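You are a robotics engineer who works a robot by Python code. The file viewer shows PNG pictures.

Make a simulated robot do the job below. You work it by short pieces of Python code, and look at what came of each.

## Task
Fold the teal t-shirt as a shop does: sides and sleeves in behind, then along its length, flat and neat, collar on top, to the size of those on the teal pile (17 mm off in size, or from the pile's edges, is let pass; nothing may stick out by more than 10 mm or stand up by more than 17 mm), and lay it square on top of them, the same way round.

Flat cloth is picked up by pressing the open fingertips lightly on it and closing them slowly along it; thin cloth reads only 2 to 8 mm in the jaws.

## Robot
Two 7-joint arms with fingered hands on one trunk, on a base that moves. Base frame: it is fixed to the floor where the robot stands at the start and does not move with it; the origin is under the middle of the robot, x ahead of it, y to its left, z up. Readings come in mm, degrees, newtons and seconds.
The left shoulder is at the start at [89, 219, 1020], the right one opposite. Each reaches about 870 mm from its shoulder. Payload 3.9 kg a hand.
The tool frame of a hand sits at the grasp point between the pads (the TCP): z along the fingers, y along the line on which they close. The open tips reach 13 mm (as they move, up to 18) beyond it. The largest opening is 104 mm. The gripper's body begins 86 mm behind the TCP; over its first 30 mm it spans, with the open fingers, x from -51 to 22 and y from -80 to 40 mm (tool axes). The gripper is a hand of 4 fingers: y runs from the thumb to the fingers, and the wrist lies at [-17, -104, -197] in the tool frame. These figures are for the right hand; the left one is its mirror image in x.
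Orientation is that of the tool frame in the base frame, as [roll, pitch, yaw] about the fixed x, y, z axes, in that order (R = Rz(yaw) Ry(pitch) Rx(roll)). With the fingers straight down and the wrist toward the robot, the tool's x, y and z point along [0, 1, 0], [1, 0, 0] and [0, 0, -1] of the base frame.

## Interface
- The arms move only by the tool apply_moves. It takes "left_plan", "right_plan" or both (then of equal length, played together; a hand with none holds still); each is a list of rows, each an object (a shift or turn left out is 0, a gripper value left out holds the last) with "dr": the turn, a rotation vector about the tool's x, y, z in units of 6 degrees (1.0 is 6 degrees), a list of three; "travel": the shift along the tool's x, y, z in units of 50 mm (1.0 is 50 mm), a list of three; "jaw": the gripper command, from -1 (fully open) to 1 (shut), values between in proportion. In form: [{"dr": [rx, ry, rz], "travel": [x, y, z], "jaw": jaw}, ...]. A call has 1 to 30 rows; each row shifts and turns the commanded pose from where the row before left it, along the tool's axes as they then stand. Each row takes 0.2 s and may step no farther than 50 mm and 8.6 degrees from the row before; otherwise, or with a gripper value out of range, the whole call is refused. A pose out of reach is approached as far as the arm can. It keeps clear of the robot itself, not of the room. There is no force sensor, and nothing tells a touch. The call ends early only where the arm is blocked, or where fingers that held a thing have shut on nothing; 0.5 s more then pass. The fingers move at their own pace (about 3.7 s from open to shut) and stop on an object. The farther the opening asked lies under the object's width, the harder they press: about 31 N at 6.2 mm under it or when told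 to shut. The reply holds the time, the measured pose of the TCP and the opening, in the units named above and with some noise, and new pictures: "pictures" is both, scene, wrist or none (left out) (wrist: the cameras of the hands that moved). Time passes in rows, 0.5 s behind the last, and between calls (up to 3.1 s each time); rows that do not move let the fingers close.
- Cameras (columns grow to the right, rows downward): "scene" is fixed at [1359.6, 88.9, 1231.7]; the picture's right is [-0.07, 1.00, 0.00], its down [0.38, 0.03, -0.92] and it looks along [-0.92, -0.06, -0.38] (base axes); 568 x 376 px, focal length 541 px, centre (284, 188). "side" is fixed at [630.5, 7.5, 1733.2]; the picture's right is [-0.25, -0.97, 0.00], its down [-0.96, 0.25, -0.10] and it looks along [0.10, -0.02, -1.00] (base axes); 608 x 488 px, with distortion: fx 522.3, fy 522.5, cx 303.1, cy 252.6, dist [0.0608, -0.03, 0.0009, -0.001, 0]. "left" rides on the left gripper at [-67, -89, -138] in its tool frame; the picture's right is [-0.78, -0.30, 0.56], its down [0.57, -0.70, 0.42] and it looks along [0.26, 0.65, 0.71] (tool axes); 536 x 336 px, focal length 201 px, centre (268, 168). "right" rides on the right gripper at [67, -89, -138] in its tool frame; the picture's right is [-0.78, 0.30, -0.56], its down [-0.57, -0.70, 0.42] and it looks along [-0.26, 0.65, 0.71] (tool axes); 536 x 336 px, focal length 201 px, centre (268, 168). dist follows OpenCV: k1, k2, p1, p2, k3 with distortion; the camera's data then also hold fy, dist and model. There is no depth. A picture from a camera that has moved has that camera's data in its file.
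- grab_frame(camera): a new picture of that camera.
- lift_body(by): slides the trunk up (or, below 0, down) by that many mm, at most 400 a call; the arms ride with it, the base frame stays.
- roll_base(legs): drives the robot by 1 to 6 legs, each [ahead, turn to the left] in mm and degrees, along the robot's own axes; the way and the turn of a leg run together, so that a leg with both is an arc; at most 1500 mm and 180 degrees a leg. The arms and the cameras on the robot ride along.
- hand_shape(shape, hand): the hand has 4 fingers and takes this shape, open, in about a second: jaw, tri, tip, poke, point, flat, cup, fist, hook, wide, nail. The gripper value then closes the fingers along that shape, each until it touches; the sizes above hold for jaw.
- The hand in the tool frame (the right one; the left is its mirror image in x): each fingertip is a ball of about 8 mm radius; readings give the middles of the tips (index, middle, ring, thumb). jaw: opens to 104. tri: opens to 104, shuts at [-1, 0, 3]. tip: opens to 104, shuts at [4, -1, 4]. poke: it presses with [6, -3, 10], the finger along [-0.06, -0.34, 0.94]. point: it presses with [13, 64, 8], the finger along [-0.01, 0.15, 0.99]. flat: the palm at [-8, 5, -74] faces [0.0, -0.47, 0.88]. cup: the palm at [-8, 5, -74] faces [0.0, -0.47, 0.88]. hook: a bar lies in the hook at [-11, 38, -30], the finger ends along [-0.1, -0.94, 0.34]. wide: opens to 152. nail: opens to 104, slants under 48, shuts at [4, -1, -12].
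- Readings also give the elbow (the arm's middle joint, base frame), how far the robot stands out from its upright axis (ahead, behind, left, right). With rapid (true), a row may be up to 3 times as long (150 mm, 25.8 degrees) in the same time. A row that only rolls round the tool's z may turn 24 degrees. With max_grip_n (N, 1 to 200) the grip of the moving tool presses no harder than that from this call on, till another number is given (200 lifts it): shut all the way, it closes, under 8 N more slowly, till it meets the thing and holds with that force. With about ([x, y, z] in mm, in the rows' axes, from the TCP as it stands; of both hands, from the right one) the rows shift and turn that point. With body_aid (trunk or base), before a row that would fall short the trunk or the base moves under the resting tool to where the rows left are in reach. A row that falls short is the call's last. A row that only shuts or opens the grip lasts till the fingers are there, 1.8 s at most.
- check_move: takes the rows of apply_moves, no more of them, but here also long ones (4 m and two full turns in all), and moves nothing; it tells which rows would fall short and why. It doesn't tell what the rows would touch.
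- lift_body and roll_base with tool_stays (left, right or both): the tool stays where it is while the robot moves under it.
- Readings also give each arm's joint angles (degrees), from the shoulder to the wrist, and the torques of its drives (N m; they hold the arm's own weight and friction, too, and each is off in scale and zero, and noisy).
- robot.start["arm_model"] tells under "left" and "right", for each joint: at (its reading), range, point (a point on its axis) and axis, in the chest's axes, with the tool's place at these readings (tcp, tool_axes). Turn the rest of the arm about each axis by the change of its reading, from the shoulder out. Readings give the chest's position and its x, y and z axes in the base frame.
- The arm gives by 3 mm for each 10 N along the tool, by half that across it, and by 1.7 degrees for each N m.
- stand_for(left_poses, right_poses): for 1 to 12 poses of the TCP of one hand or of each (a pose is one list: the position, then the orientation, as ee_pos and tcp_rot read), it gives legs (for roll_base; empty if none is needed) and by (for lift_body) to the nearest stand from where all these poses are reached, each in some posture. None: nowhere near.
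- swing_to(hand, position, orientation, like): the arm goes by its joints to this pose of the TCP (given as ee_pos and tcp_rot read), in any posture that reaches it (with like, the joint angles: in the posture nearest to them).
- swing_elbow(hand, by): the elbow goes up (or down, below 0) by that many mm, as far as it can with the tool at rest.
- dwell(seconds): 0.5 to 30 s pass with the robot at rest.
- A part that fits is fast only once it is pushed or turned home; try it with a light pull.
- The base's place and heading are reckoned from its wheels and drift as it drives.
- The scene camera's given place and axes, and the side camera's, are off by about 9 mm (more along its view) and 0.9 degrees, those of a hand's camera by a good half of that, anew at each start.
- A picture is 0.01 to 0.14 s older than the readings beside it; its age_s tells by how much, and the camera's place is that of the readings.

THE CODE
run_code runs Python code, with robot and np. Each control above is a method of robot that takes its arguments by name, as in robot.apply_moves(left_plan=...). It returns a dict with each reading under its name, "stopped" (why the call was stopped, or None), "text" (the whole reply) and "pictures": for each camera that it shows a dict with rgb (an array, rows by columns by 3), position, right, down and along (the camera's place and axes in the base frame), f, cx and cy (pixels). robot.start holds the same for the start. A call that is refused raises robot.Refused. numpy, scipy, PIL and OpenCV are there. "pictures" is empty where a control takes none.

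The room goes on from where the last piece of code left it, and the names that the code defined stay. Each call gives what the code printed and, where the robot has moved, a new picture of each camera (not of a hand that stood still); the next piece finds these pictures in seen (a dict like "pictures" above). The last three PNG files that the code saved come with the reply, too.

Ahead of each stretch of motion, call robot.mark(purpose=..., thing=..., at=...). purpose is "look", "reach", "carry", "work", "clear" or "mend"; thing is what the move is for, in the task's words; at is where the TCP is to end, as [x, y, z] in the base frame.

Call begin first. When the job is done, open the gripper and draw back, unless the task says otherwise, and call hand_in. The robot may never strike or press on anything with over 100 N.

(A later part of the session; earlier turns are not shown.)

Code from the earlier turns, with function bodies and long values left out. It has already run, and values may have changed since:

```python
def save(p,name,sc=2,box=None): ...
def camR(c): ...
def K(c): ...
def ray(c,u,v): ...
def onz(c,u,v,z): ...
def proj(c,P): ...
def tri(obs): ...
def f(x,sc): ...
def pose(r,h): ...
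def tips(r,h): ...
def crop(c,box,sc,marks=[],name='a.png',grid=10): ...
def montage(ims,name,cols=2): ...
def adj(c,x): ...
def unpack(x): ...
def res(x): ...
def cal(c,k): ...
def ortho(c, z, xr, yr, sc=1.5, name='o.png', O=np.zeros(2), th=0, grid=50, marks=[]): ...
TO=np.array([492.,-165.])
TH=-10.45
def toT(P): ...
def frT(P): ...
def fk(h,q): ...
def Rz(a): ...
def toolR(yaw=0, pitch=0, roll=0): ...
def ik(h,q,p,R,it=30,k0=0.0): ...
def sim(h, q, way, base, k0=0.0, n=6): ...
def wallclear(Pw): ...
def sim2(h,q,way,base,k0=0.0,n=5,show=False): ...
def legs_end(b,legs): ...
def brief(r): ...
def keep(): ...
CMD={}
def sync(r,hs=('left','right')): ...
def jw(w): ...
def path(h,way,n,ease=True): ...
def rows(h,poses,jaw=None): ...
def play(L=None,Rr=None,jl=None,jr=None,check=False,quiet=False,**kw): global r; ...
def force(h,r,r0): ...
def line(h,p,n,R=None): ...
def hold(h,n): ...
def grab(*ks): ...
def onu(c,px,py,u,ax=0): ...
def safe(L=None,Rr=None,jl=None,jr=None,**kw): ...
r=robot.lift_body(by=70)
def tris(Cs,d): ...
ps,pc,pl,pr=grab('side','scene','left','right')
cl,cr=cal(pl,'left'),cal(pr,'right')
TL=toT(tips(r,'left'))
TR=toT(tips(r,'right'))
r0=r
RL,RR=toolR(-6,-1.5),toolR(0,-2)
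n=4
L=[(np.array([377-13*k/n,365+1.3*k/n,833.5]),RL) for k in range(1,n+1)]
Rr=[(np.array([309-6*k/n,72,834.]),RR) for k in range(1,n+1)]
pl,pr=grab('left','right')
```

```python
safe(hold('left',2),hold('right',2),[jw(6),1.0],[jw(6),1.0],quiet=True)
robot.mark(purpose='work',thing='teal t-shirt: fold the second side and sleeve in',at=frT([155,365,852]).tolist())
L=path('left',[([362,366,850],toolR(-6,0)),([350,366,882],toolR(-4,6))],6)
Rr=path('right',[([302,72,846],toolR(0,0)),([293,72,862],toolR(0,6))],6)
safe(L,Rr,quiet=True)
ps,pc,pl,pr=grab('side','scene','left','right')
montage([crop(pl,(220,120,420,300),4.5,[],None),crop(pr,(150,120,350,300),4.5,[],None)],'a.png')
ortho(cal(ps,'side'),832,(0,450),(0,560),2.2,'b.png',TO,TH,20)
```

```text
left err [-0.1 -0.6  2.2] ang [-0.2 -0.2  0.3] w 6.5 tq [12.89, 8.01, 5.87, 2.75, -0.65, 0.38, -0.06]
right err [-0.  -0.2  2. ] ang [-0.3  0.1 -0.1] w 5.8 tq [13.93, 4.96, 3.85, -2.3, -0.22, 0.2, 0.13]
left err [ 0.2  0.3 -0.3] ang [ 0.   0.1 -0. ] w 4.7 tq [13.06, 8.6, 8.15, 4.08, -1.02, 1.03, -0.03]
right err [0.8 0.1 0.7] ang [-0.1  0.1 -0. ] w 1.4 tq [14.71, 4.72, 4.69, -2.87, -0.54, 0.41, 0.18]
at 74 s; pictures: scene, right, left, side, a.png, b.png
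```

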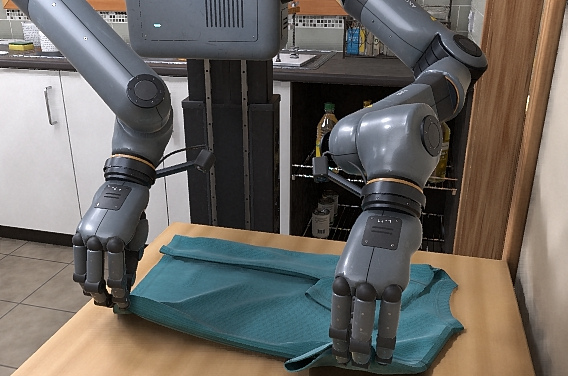

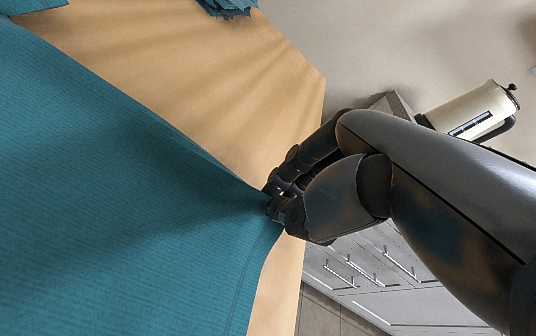

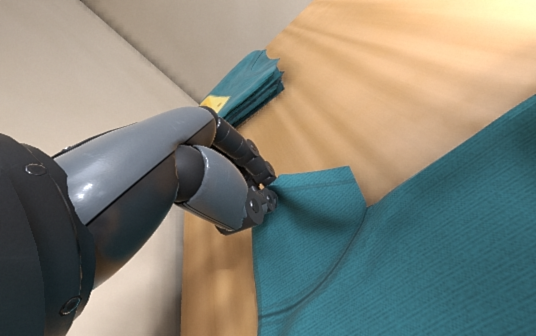

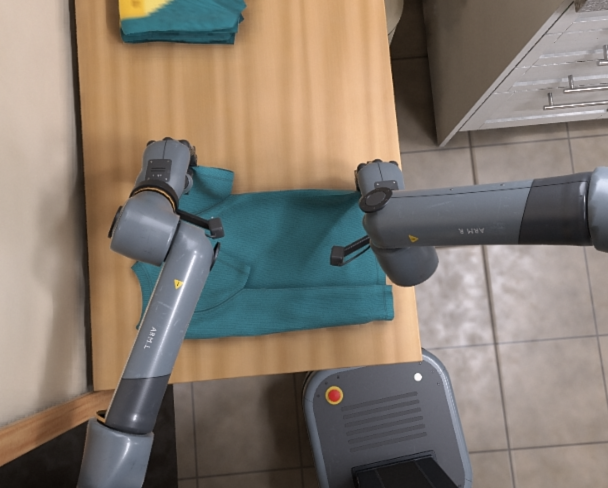

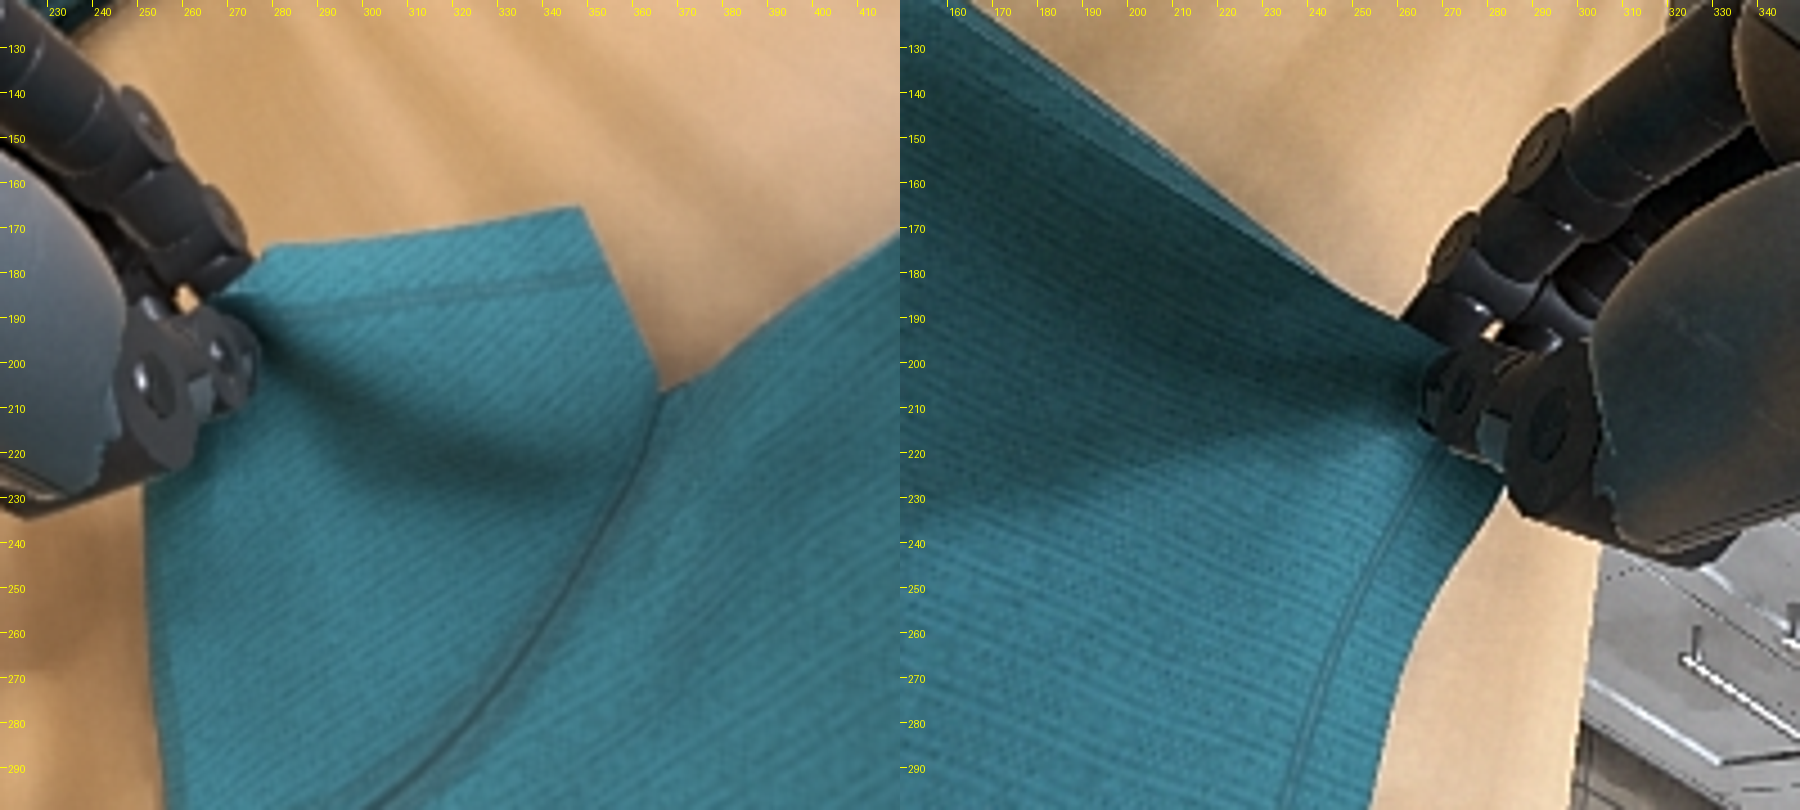

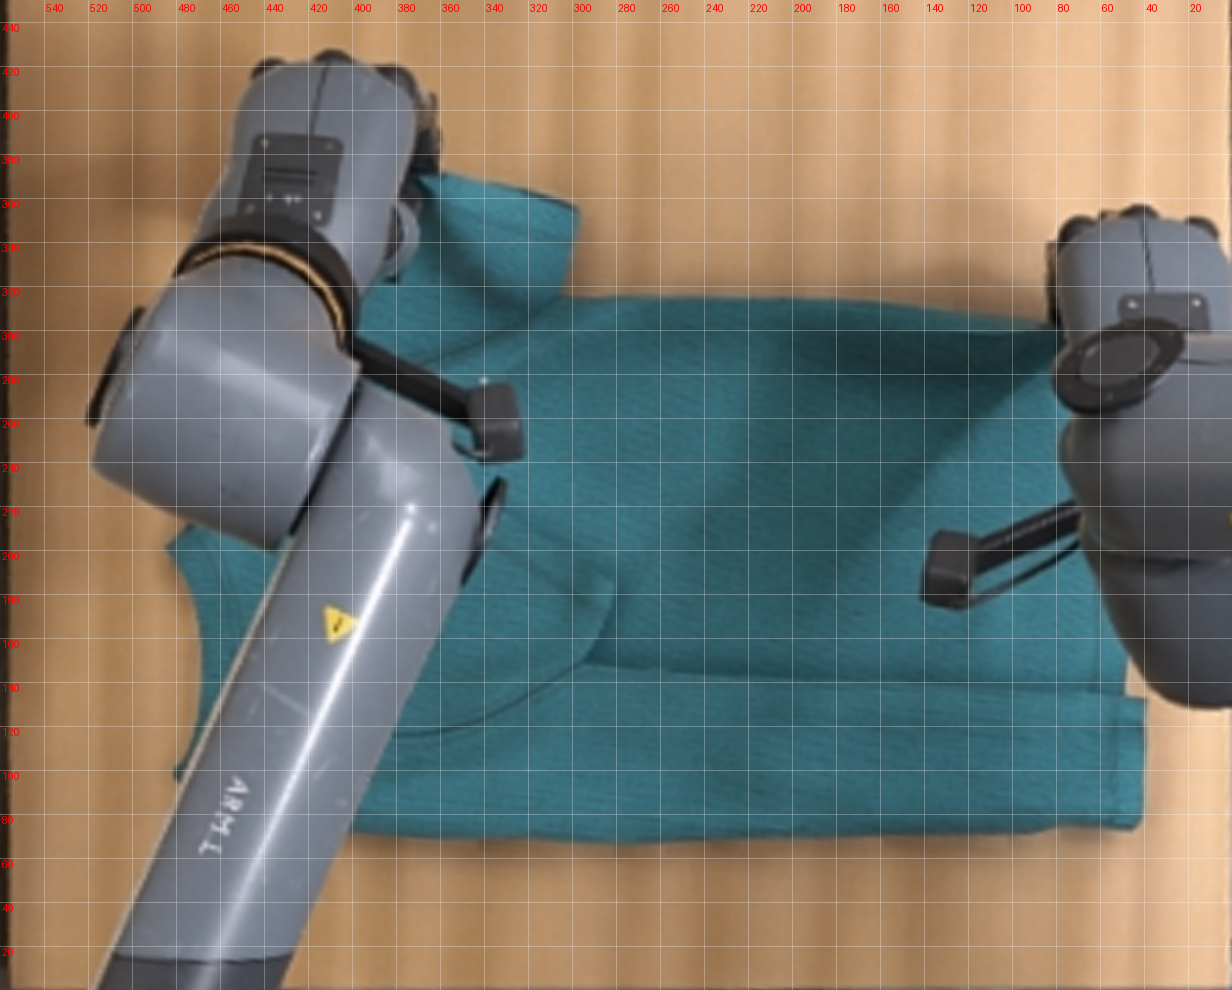

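```python
L=path('left',[([312,368,925],toolR(-2,13),.25),([255,369,943],toolR(1,20),.47),([195,369,921],toolR(3,27),.7),([152,368,872],toolR(5,33),1)],18)
Rr=path('right',[([274,71,880],toolR(0,14),.25),([248,70,886],toolR(0,22),.47),([224,70,877],toolR(0,30),.7),([207,70,858],toolR(0,38),1)],18)
safe(L,Rr)
ps,pc,pl,pr=grab('side','scene','left','right')
ortho(cal(ps,'side'),834,(0,450),(0,560),2.2,'a.png',TO,TH,20); crop(pc,(90,200,480,376),4.5,[],'b.png',10)
```

```text
t 77.8 stopped None
left T [151.7 368.1 871.9] rot [147.3, -0.2, 84.6] w 4.3 elbow [-384.2  329.9 1026.8] q [-33.9, 29.2, -8.2, 119.5, -15.0, -13.9, 39.4]
right T [207.   69.9 857.9] rot [142.1, 0.2, 79.7] w 1.4 elbow [ 108.1  -84.7 1248.1] q [95.1, 2.3, -123.7, 98.0, -152.6, 98.3, -31.7]
base T [-267.6  -10.4] 7.049999999999999 chest [227.1, -125.0, 1248.2]
left err [-0.3  0.1 -0.1] ang [0.3 0.2 0.1] w 4.3 tq [0.64, 5.05, 3.42, 7.91, -0.72, 0.95, 0.04]
right err [-0.  -0.1 -0.1] ang [ 0.1 -0.1 -0.2] w 1.4 tq [11.19, 4.31, 3.39, -0.89, -0.5, 0.85, 0.16]
at 78 s; pictures: scene, right, left, side, a.png, b.png
```

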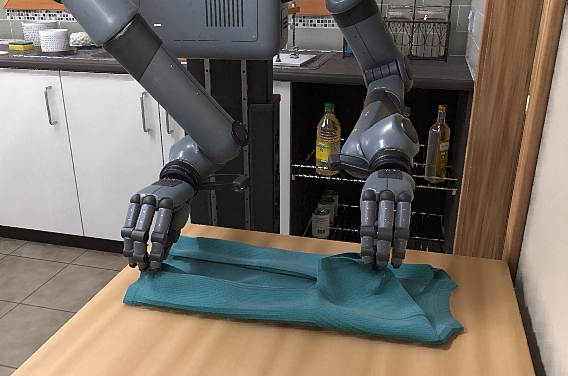

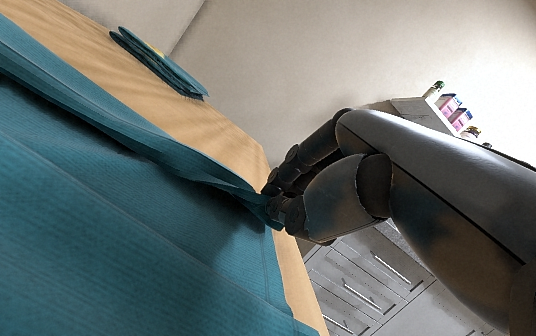

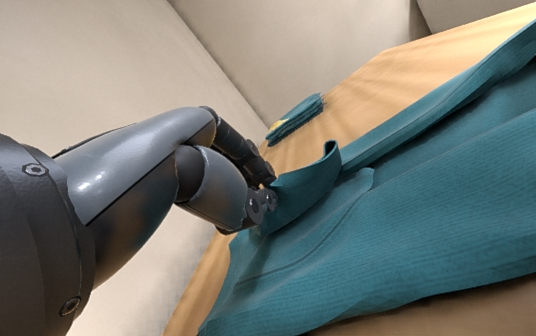

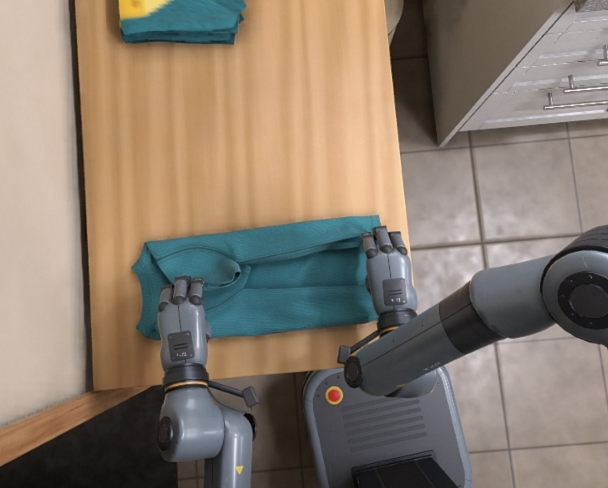

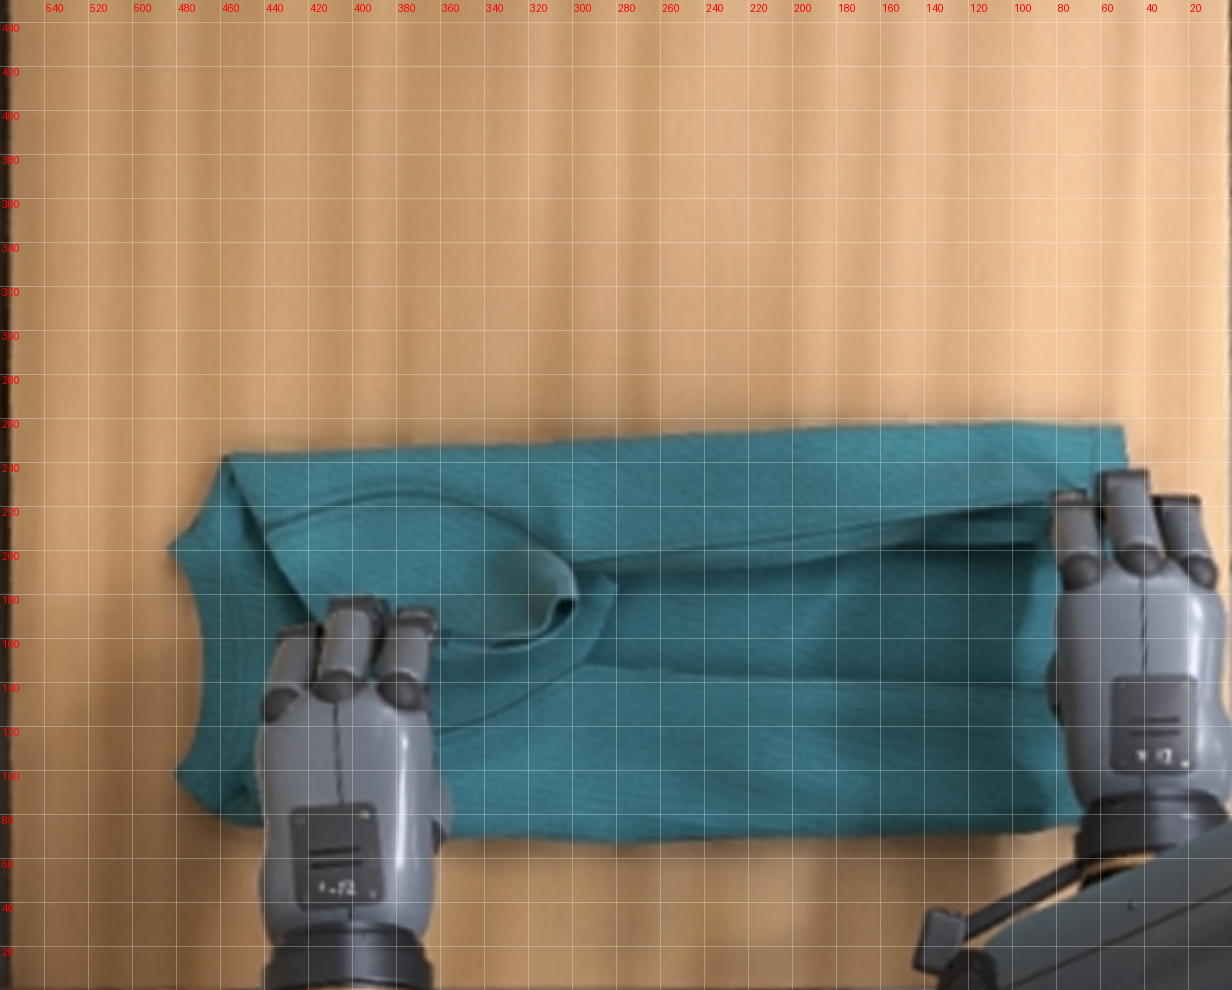

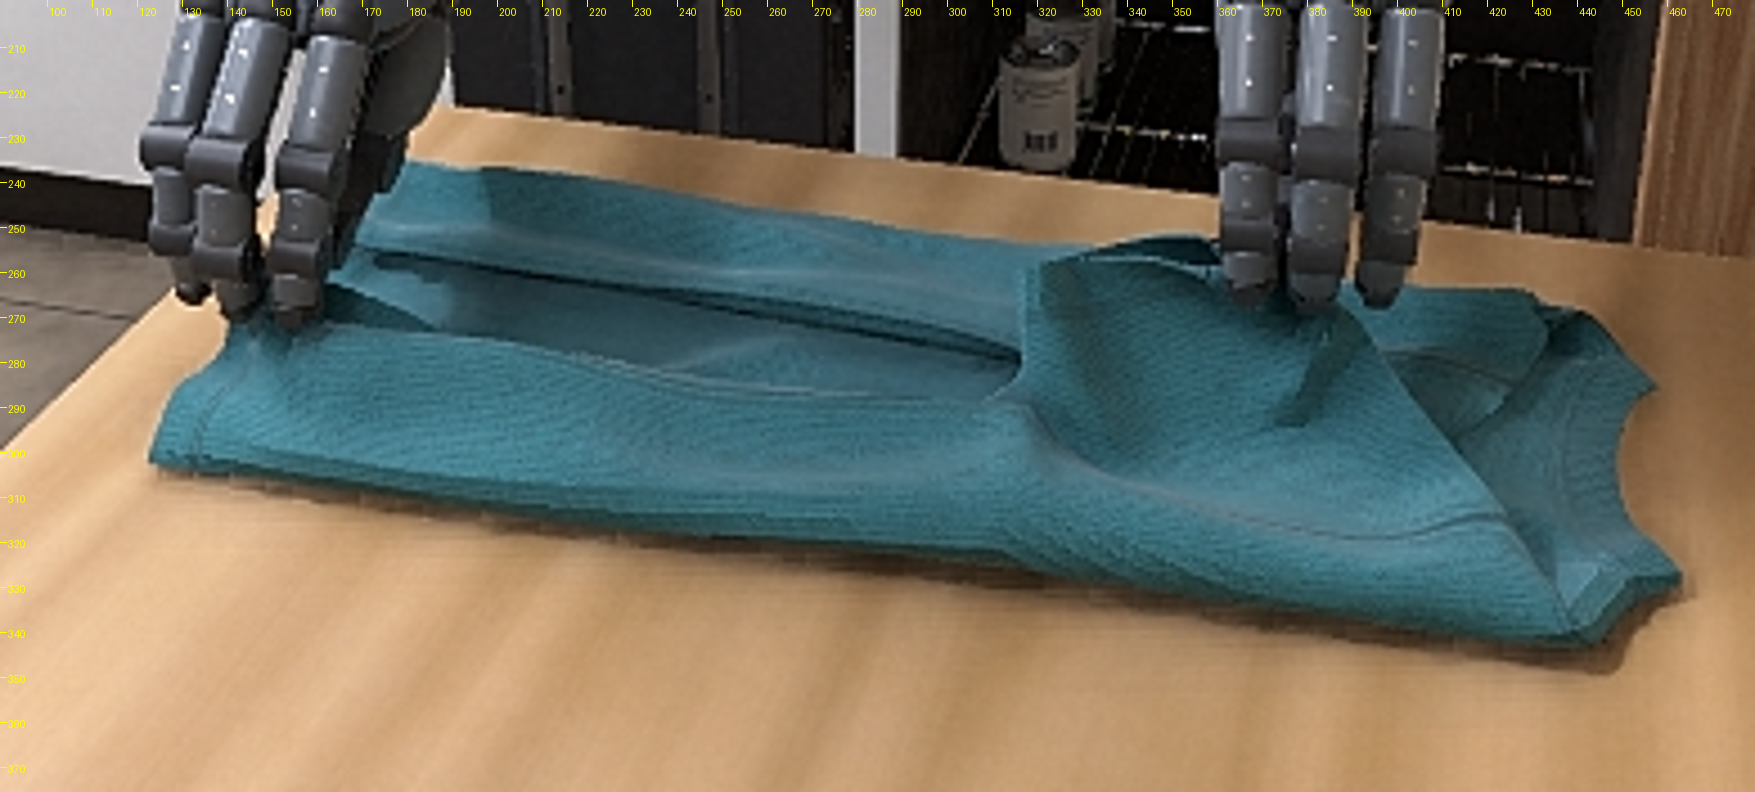

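```python
L=path('left',[([150,369,852],toolR(6,36))],4)
Rr=path('right',[([203,70,845],toolR(0,42))],4)
safe(L,Rr,quiet=True)
robot.mark(purpose='clear',thing='teal t-shirt',at=frT([118,369,895]).tolist())
L=path('left',[([148,369,856],toolR(6,34),.35),([122,369,864],toolR(6,30),.65),([118,365,900],toolR(4,20),1)],12,ease=False)
Rr=path('right',[([202,70,850],toolR(0,40),.35),([178,70,857],toolR(0,34),.65),([170,55,900],toolR(3,20),1)],12,ease=False)
safe(L,Rr,jw(24),jw(24))
ps,pc,pl,pr=grab('side','scene','left','right')
ortho(cal(ps,'side'),834,(0,350),(0,560),2.2,'a.png',TO,TH,20); crop(pc,(90,200,480,376),4.5,[],'b.png',10)
montage([crop(pl,(200,60,536,336),2.7,[],None,20),crop(pr,(0,60,336,336),2.7,[],None,20)],'c.png')
```

```text
left err [-0.5 -0.8 -0.4] ang [-0.1 -0.2  0.1] w 4.3 tq [0.47, 4.21, 3.21, 8.02, -0.73, 1.16, -0.01]
right err [ 0.1  0.4 -0.2] ang [ 0.   0.2 -0. ] w 1.4 tq [11.04, 3.62, 3.21, -0.52, -0.57, 0.98, 0.22]
t 82.0 stopped None
left T [118.4 364.8 900.1] rot [159.9, 0.2, 83.5] w 23.8 elbow [-389.7  410.1 1096. ] q [-38.2, 50.0, -7.2, 132.3, -2.0, -30.1, 46.3]
right T [170.   54.7 901.1] rot [160.2, -0.3, 82.7] w 23.4 elbow [ 125.  -143.7 1324. ] q [104.4, 19.0, -115.6, 115.6, -142.9, 84.2, -38.8]
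base T [-267.6  -10.4] 7.049999999999999 chest [227.2, -125.5, 1247.6]
left err [ 0.4 -0.2  0.1] ang [-0.1 -0.2 -0. ] w 23.8 tq [-0.26, 6.66, 5.28, 6.71, -0.83, 0.87, -0.02]
right err [-0.  -0.3  1.1] ang [ 0.2  0.3 -0. ] w 23.4 tq [11.19, 4.7, 4.34, -0.71, -0.44, 0.67, 0.14]
at 82 s; pictures: scene, right, left, side, a.png, b.png, c.png
```

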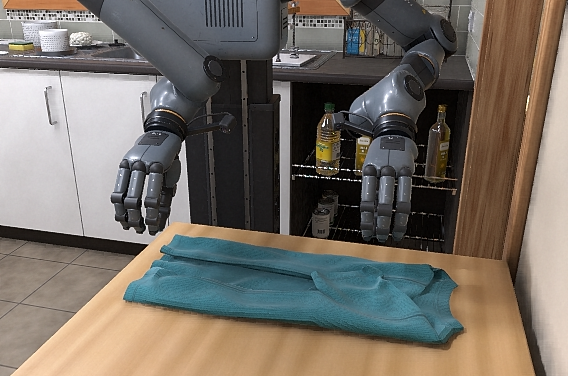

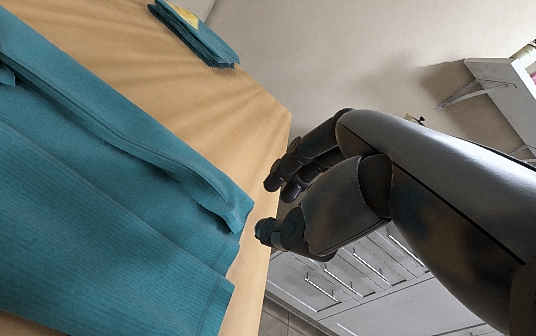

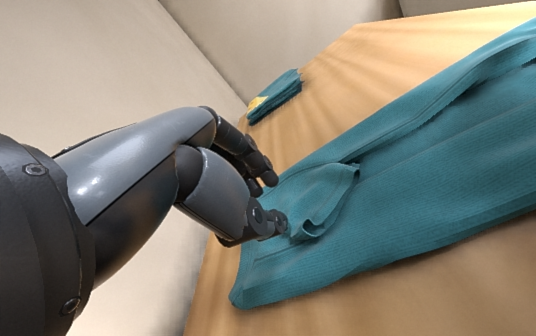

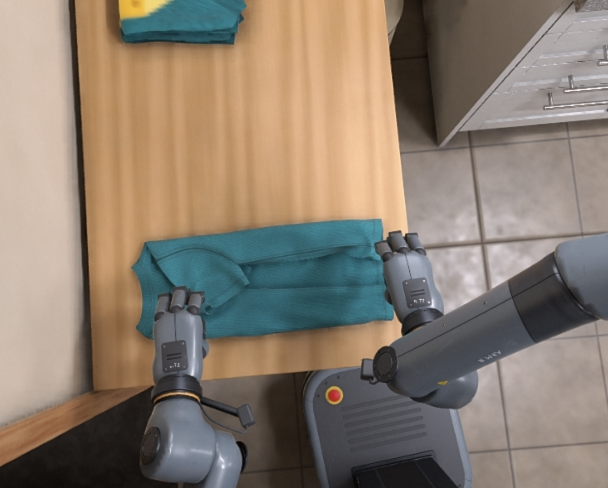

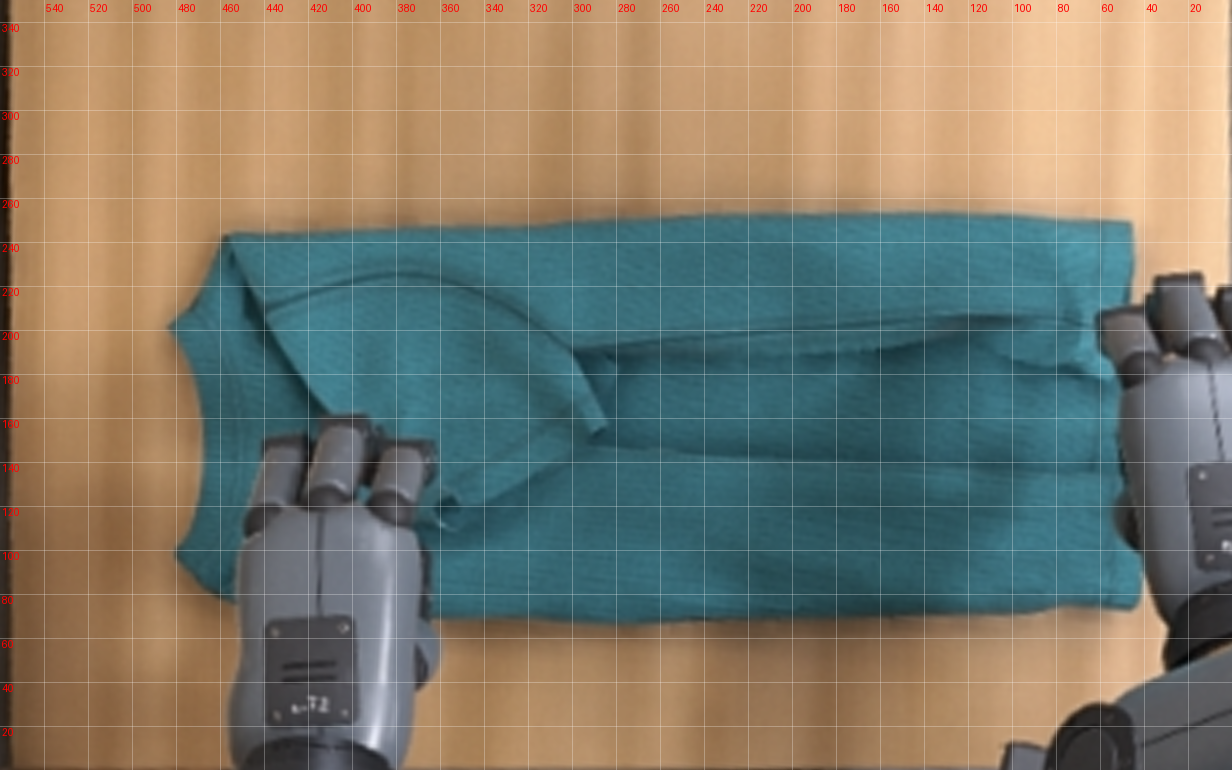

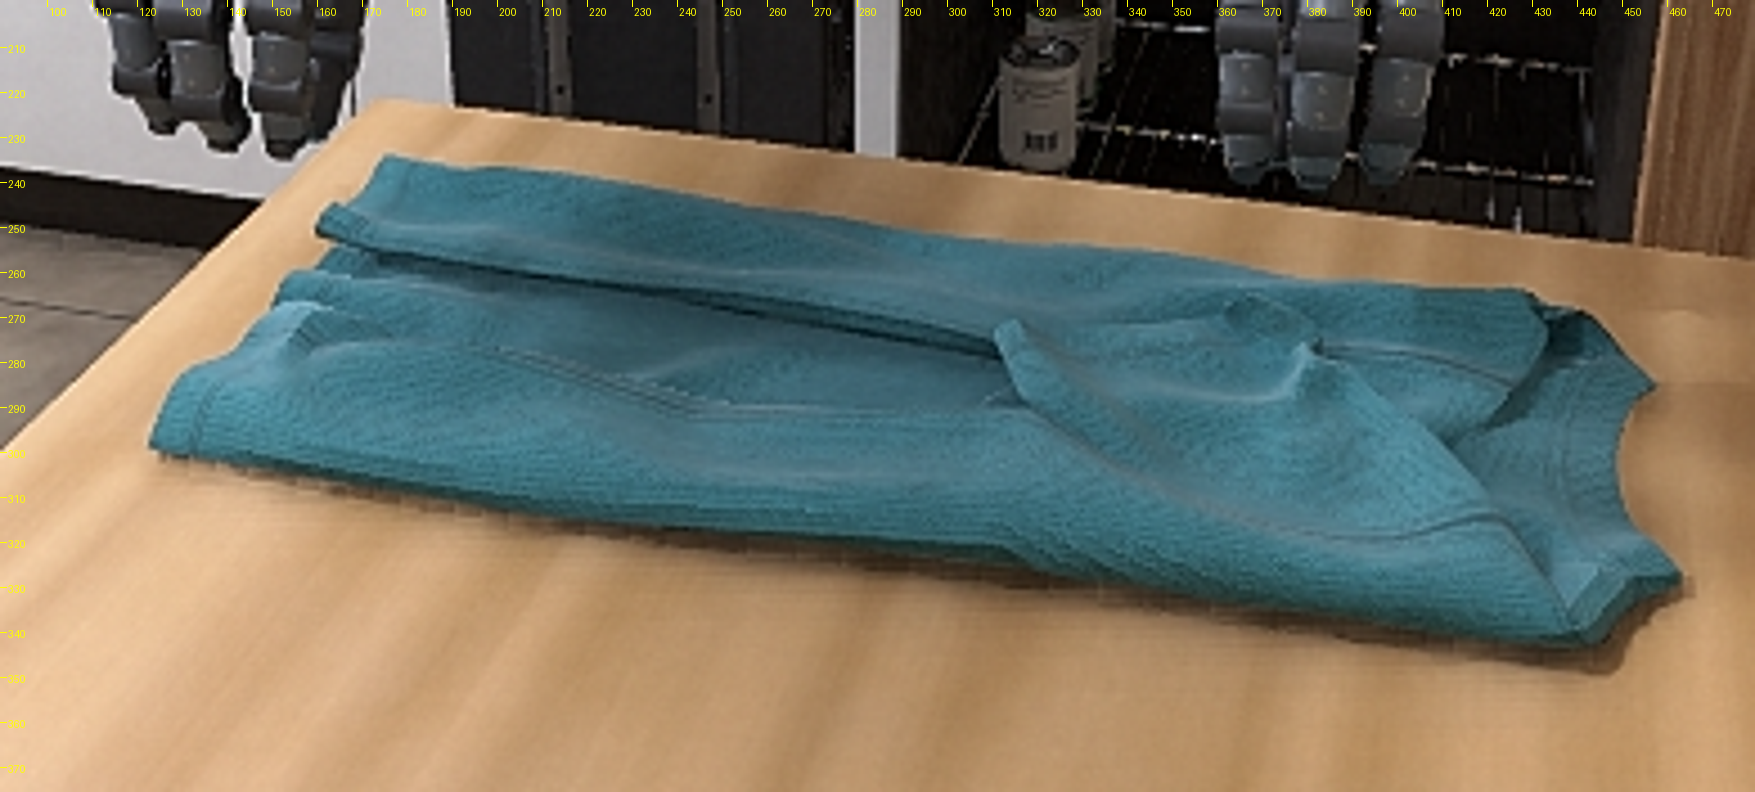

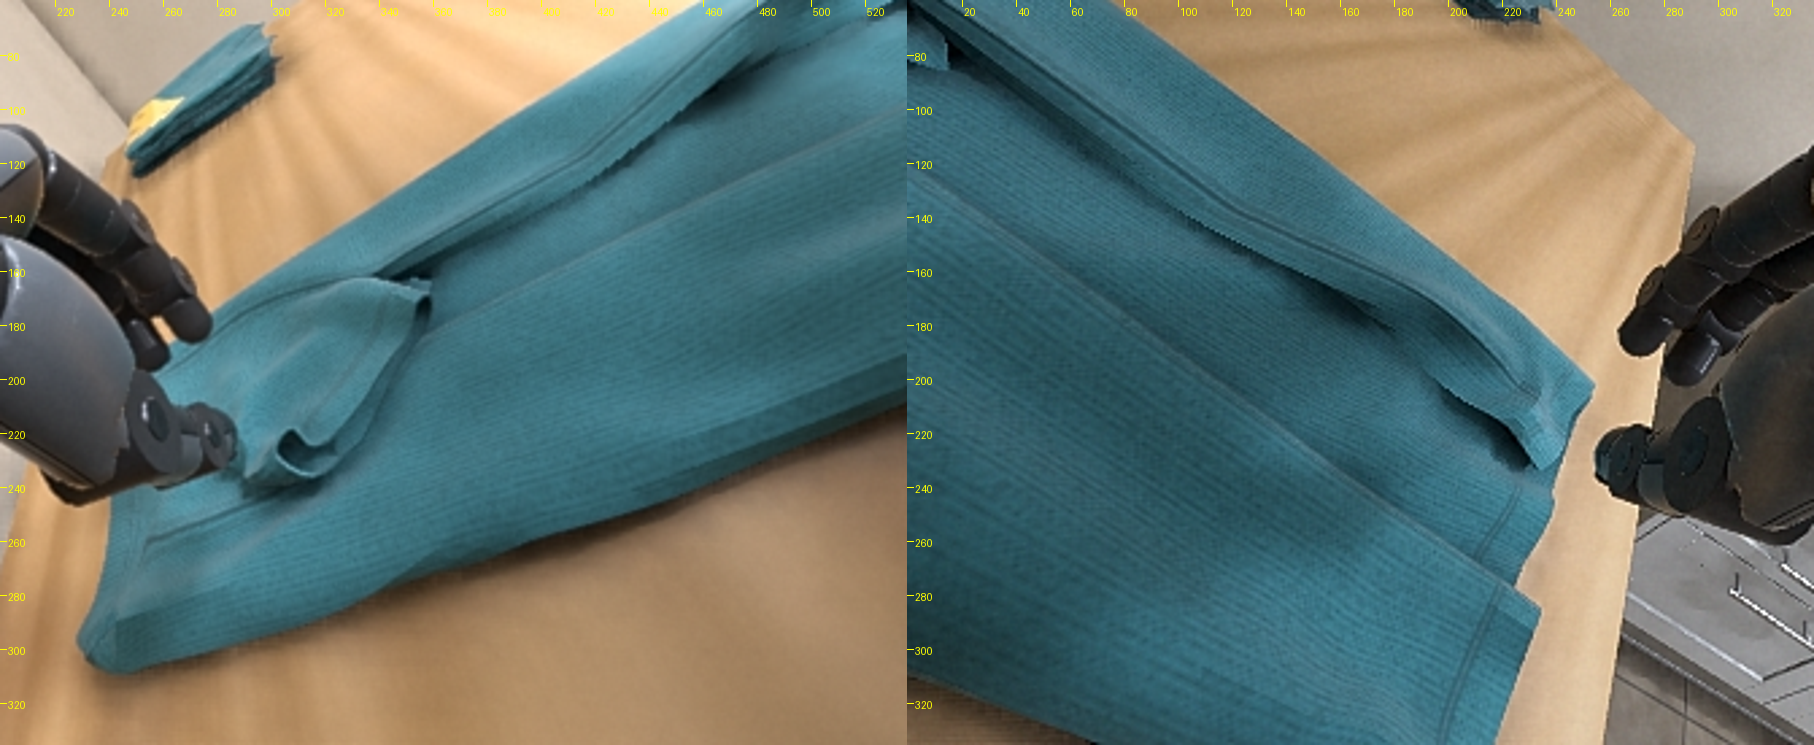

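```python
robot.mark(purpose='work',thing='teal t-shirt: pat the side folds flat',at=frT([165,400,800]).tolist())
r=robot.hand_shape(shape='flat',hand='left'); r=robot.hand_shape(shape='flat',hand='right'); brief(r)
print(r['left_fingertips'],r['right_fingertips']); print(toT(tips(r,'left')),toT(tips(r,'right')))
ps,pc,pl,pr=grab('side','scene','left','right')
crop(pc,(60,80,480,330),4,[],'a.png',20); montage([crop(pl,(0,0,536,336),1.8,[],None,0),crop(pr,(0,0,536,336),1.8,[],None,0)],'b.png')
```

```text
t 83.8 stopped None
left T [118.2 365.2 899.6] rot [159.9, 0.2, 83.5] w 96.1 elbow [-390.8  409.8 1096.1] q [-38.3, 49.9, -7.2, 132.2, -2.1, -30.0, 46.2]
right T [170.   55.2 901. ] rot [160.1, -0.2, 82.7] w 96.1 elbow [ 125.  -143.7 1324. ] q [104.3, 18.9, -115.6, 115.5, -142.9, 84.3, -38.8]
base T [-267.6  -10.4] 7.049999999999999 chest [227.2, -125.1, 1247.7]
[[-16.6, 94.6, -24.0], [11.1, 105.7, -18.7], [39.9, 97.6, -24.1], [-40.7, 56.6, -47.3]] [[16.7, 92.3, -21.0], [-10.9, 98.4, -13.4], [-38.2, 91.1, -18.3], [46.8, 52.0, -44.1]]
[[199.8 354.4 954.7]
 [210.1 382.9 953.4]
 [198.6 410.9 955.6]
 [157.8 327.4 963.6]] [[248.6  76.  952.2]
 [258.5  48.9 947.1]
 [251.4  21.2 949.1]
 [201.3 103.5 960.3]]
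at 84 s; pictures: scene, right, left, side, a.png, b.png
```

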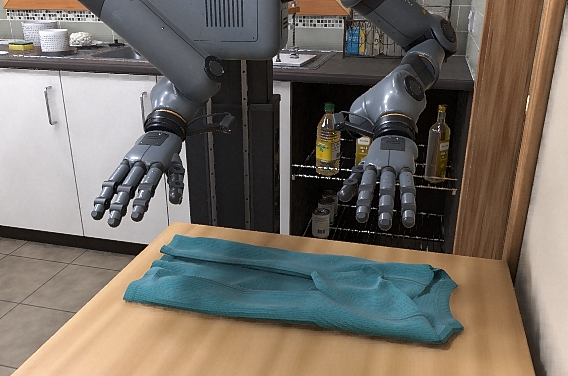

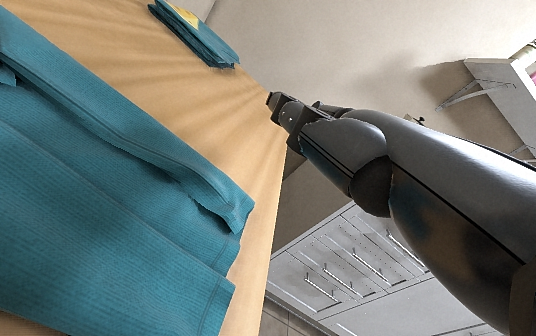

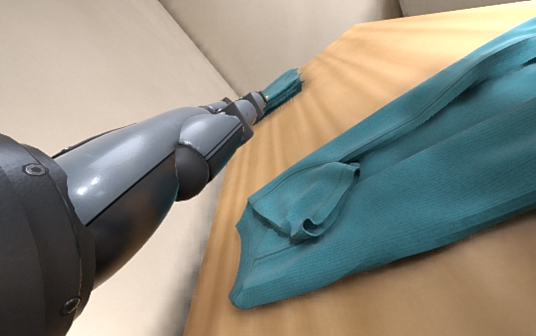

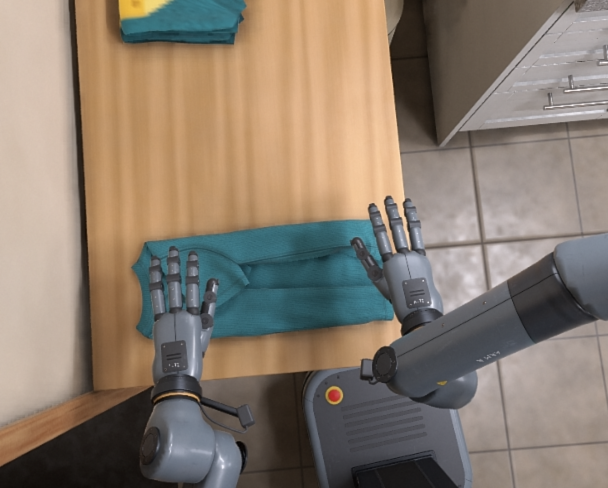

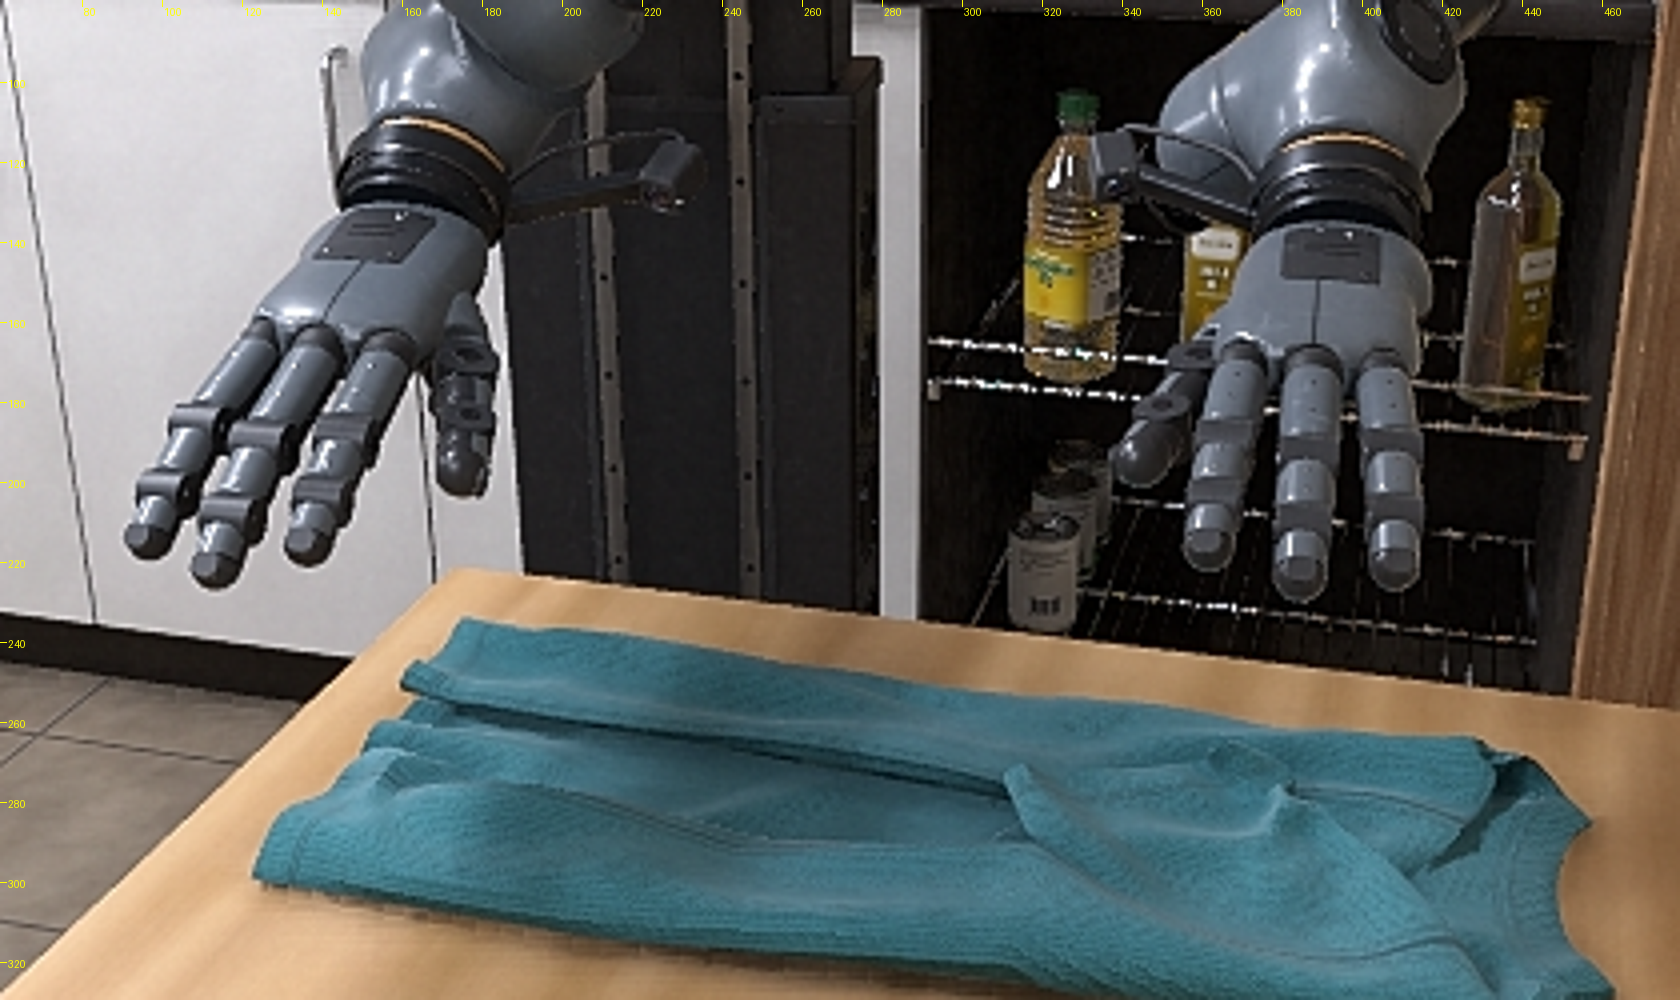

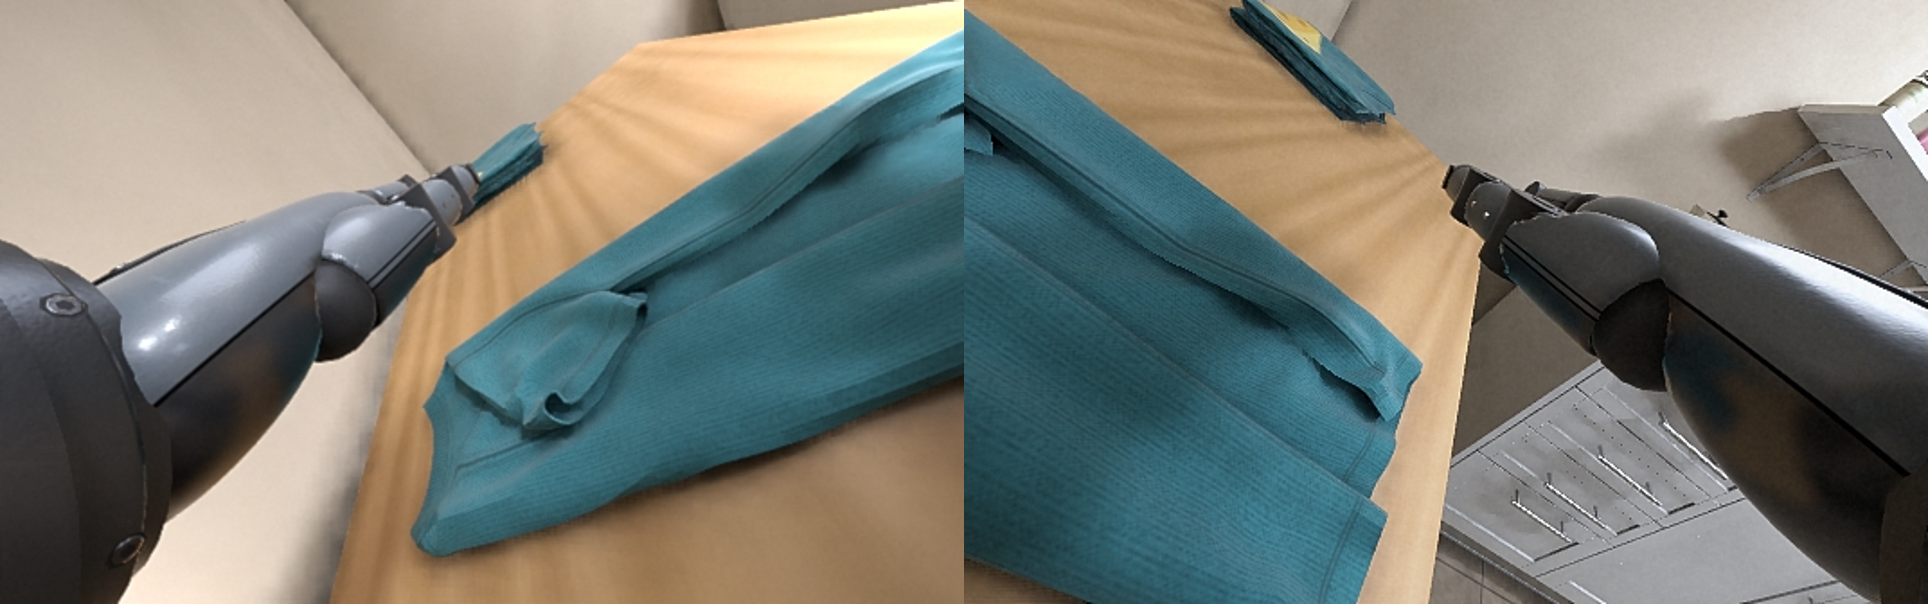

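```python
MID={'left':np.array([11.1,105.7,-18.7]),'right':np.array([-10.9,100,-15.])}
ZT={'left':821.5,'right':823.5}
def patpose(h,u,v,gap,yaw=0,pitch=27):
    R=toolR(yaw,pitch); return (np.array([u,v,ZT[h]+gap+8])-R@MID[h],R)
r0=r
yl,yr=-6,6
L=path('left',[patpose('left',254,425,60,yl,25),patpose('left',256,425,3,yl)],11)
Rr=path('right',[patpose('right',263,215,60,yr,25),patpose('right',265,218,3,yr)],11)
safe(L[:9],Rr[:9]); r0=r
safe(L[9:],Rr[9:],quiet=True)
print([force(h,r,r0) for h in CMD]); print(r['left_fingertips'],r['right_fingertips'])
pc,=grab('scene'); crop(pc,(160,160,500,360),5,[],'a.png',20)
```

```text
t 86.1 stopped None
left T [169.1 422.7 790.8] rot [153.6, -0.2, 73.3] w 96.1 elbow [-324.8  422.1 1061.7] q [-22.2, 49.6, -16.6, 99.3, 5.5, 0.1, 35.6]
right T [179.6 219.4 810.9] rot [154.0, -0.1, 85.3] w 96.1 elbow [  79.8  -68.7 1166.1] q [78.6, -6.2, -105.6, 73.3, -161.4, 85.3, -58.0]
base T [-267.6  -10.4] 7.049999999999999 chest [227.4, -124.9, 1246.9]
left err [ 0.2 -0.4 -0.1] ang [-0.1  0.1  0.3] w 96.1 tq [2.66, 8.56, 6.54, 5.75, -0.55, 1.02, -0.01]
right err [-0.3  0.1  0.5] ang [-0.  -0.   0.3] w 96.1 tq [11.24, 1.37, 5.2, 0.05, -0.89, 0.63, 0.22]
left err [ 0.6 -0.8  0.3] ang [ 0.  -0.2  0.1] w 96.1 tq [2.95, 8.36, 5.1, 4.73, -0.36, 1.02, 0.01]
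right err [0.1 0.4 0.6] ang [-0.2  0.2  0. ] w 96.1 tq [10.06, -0.15, 4.32, -0.46, -0.93, 0.67, 0.23]
[array([ 3.1, -1. , -4.1]), array([-0.5,  0.4, -1.5])]
[[-16.6, 94.6, -24.0], [10.7, 106.5, -18.7], [39.9, 97.6, -24.1], [-40.7, 56.6, -47.3]] [[16.1, 94.7, -25.0], [-11.0, 105.7, -18.4], [-38.5, 97.4, -23.4], [41.9, 56.3, -45.7]]
at 87 s; pictures: scene, right, left, side, a.png
```

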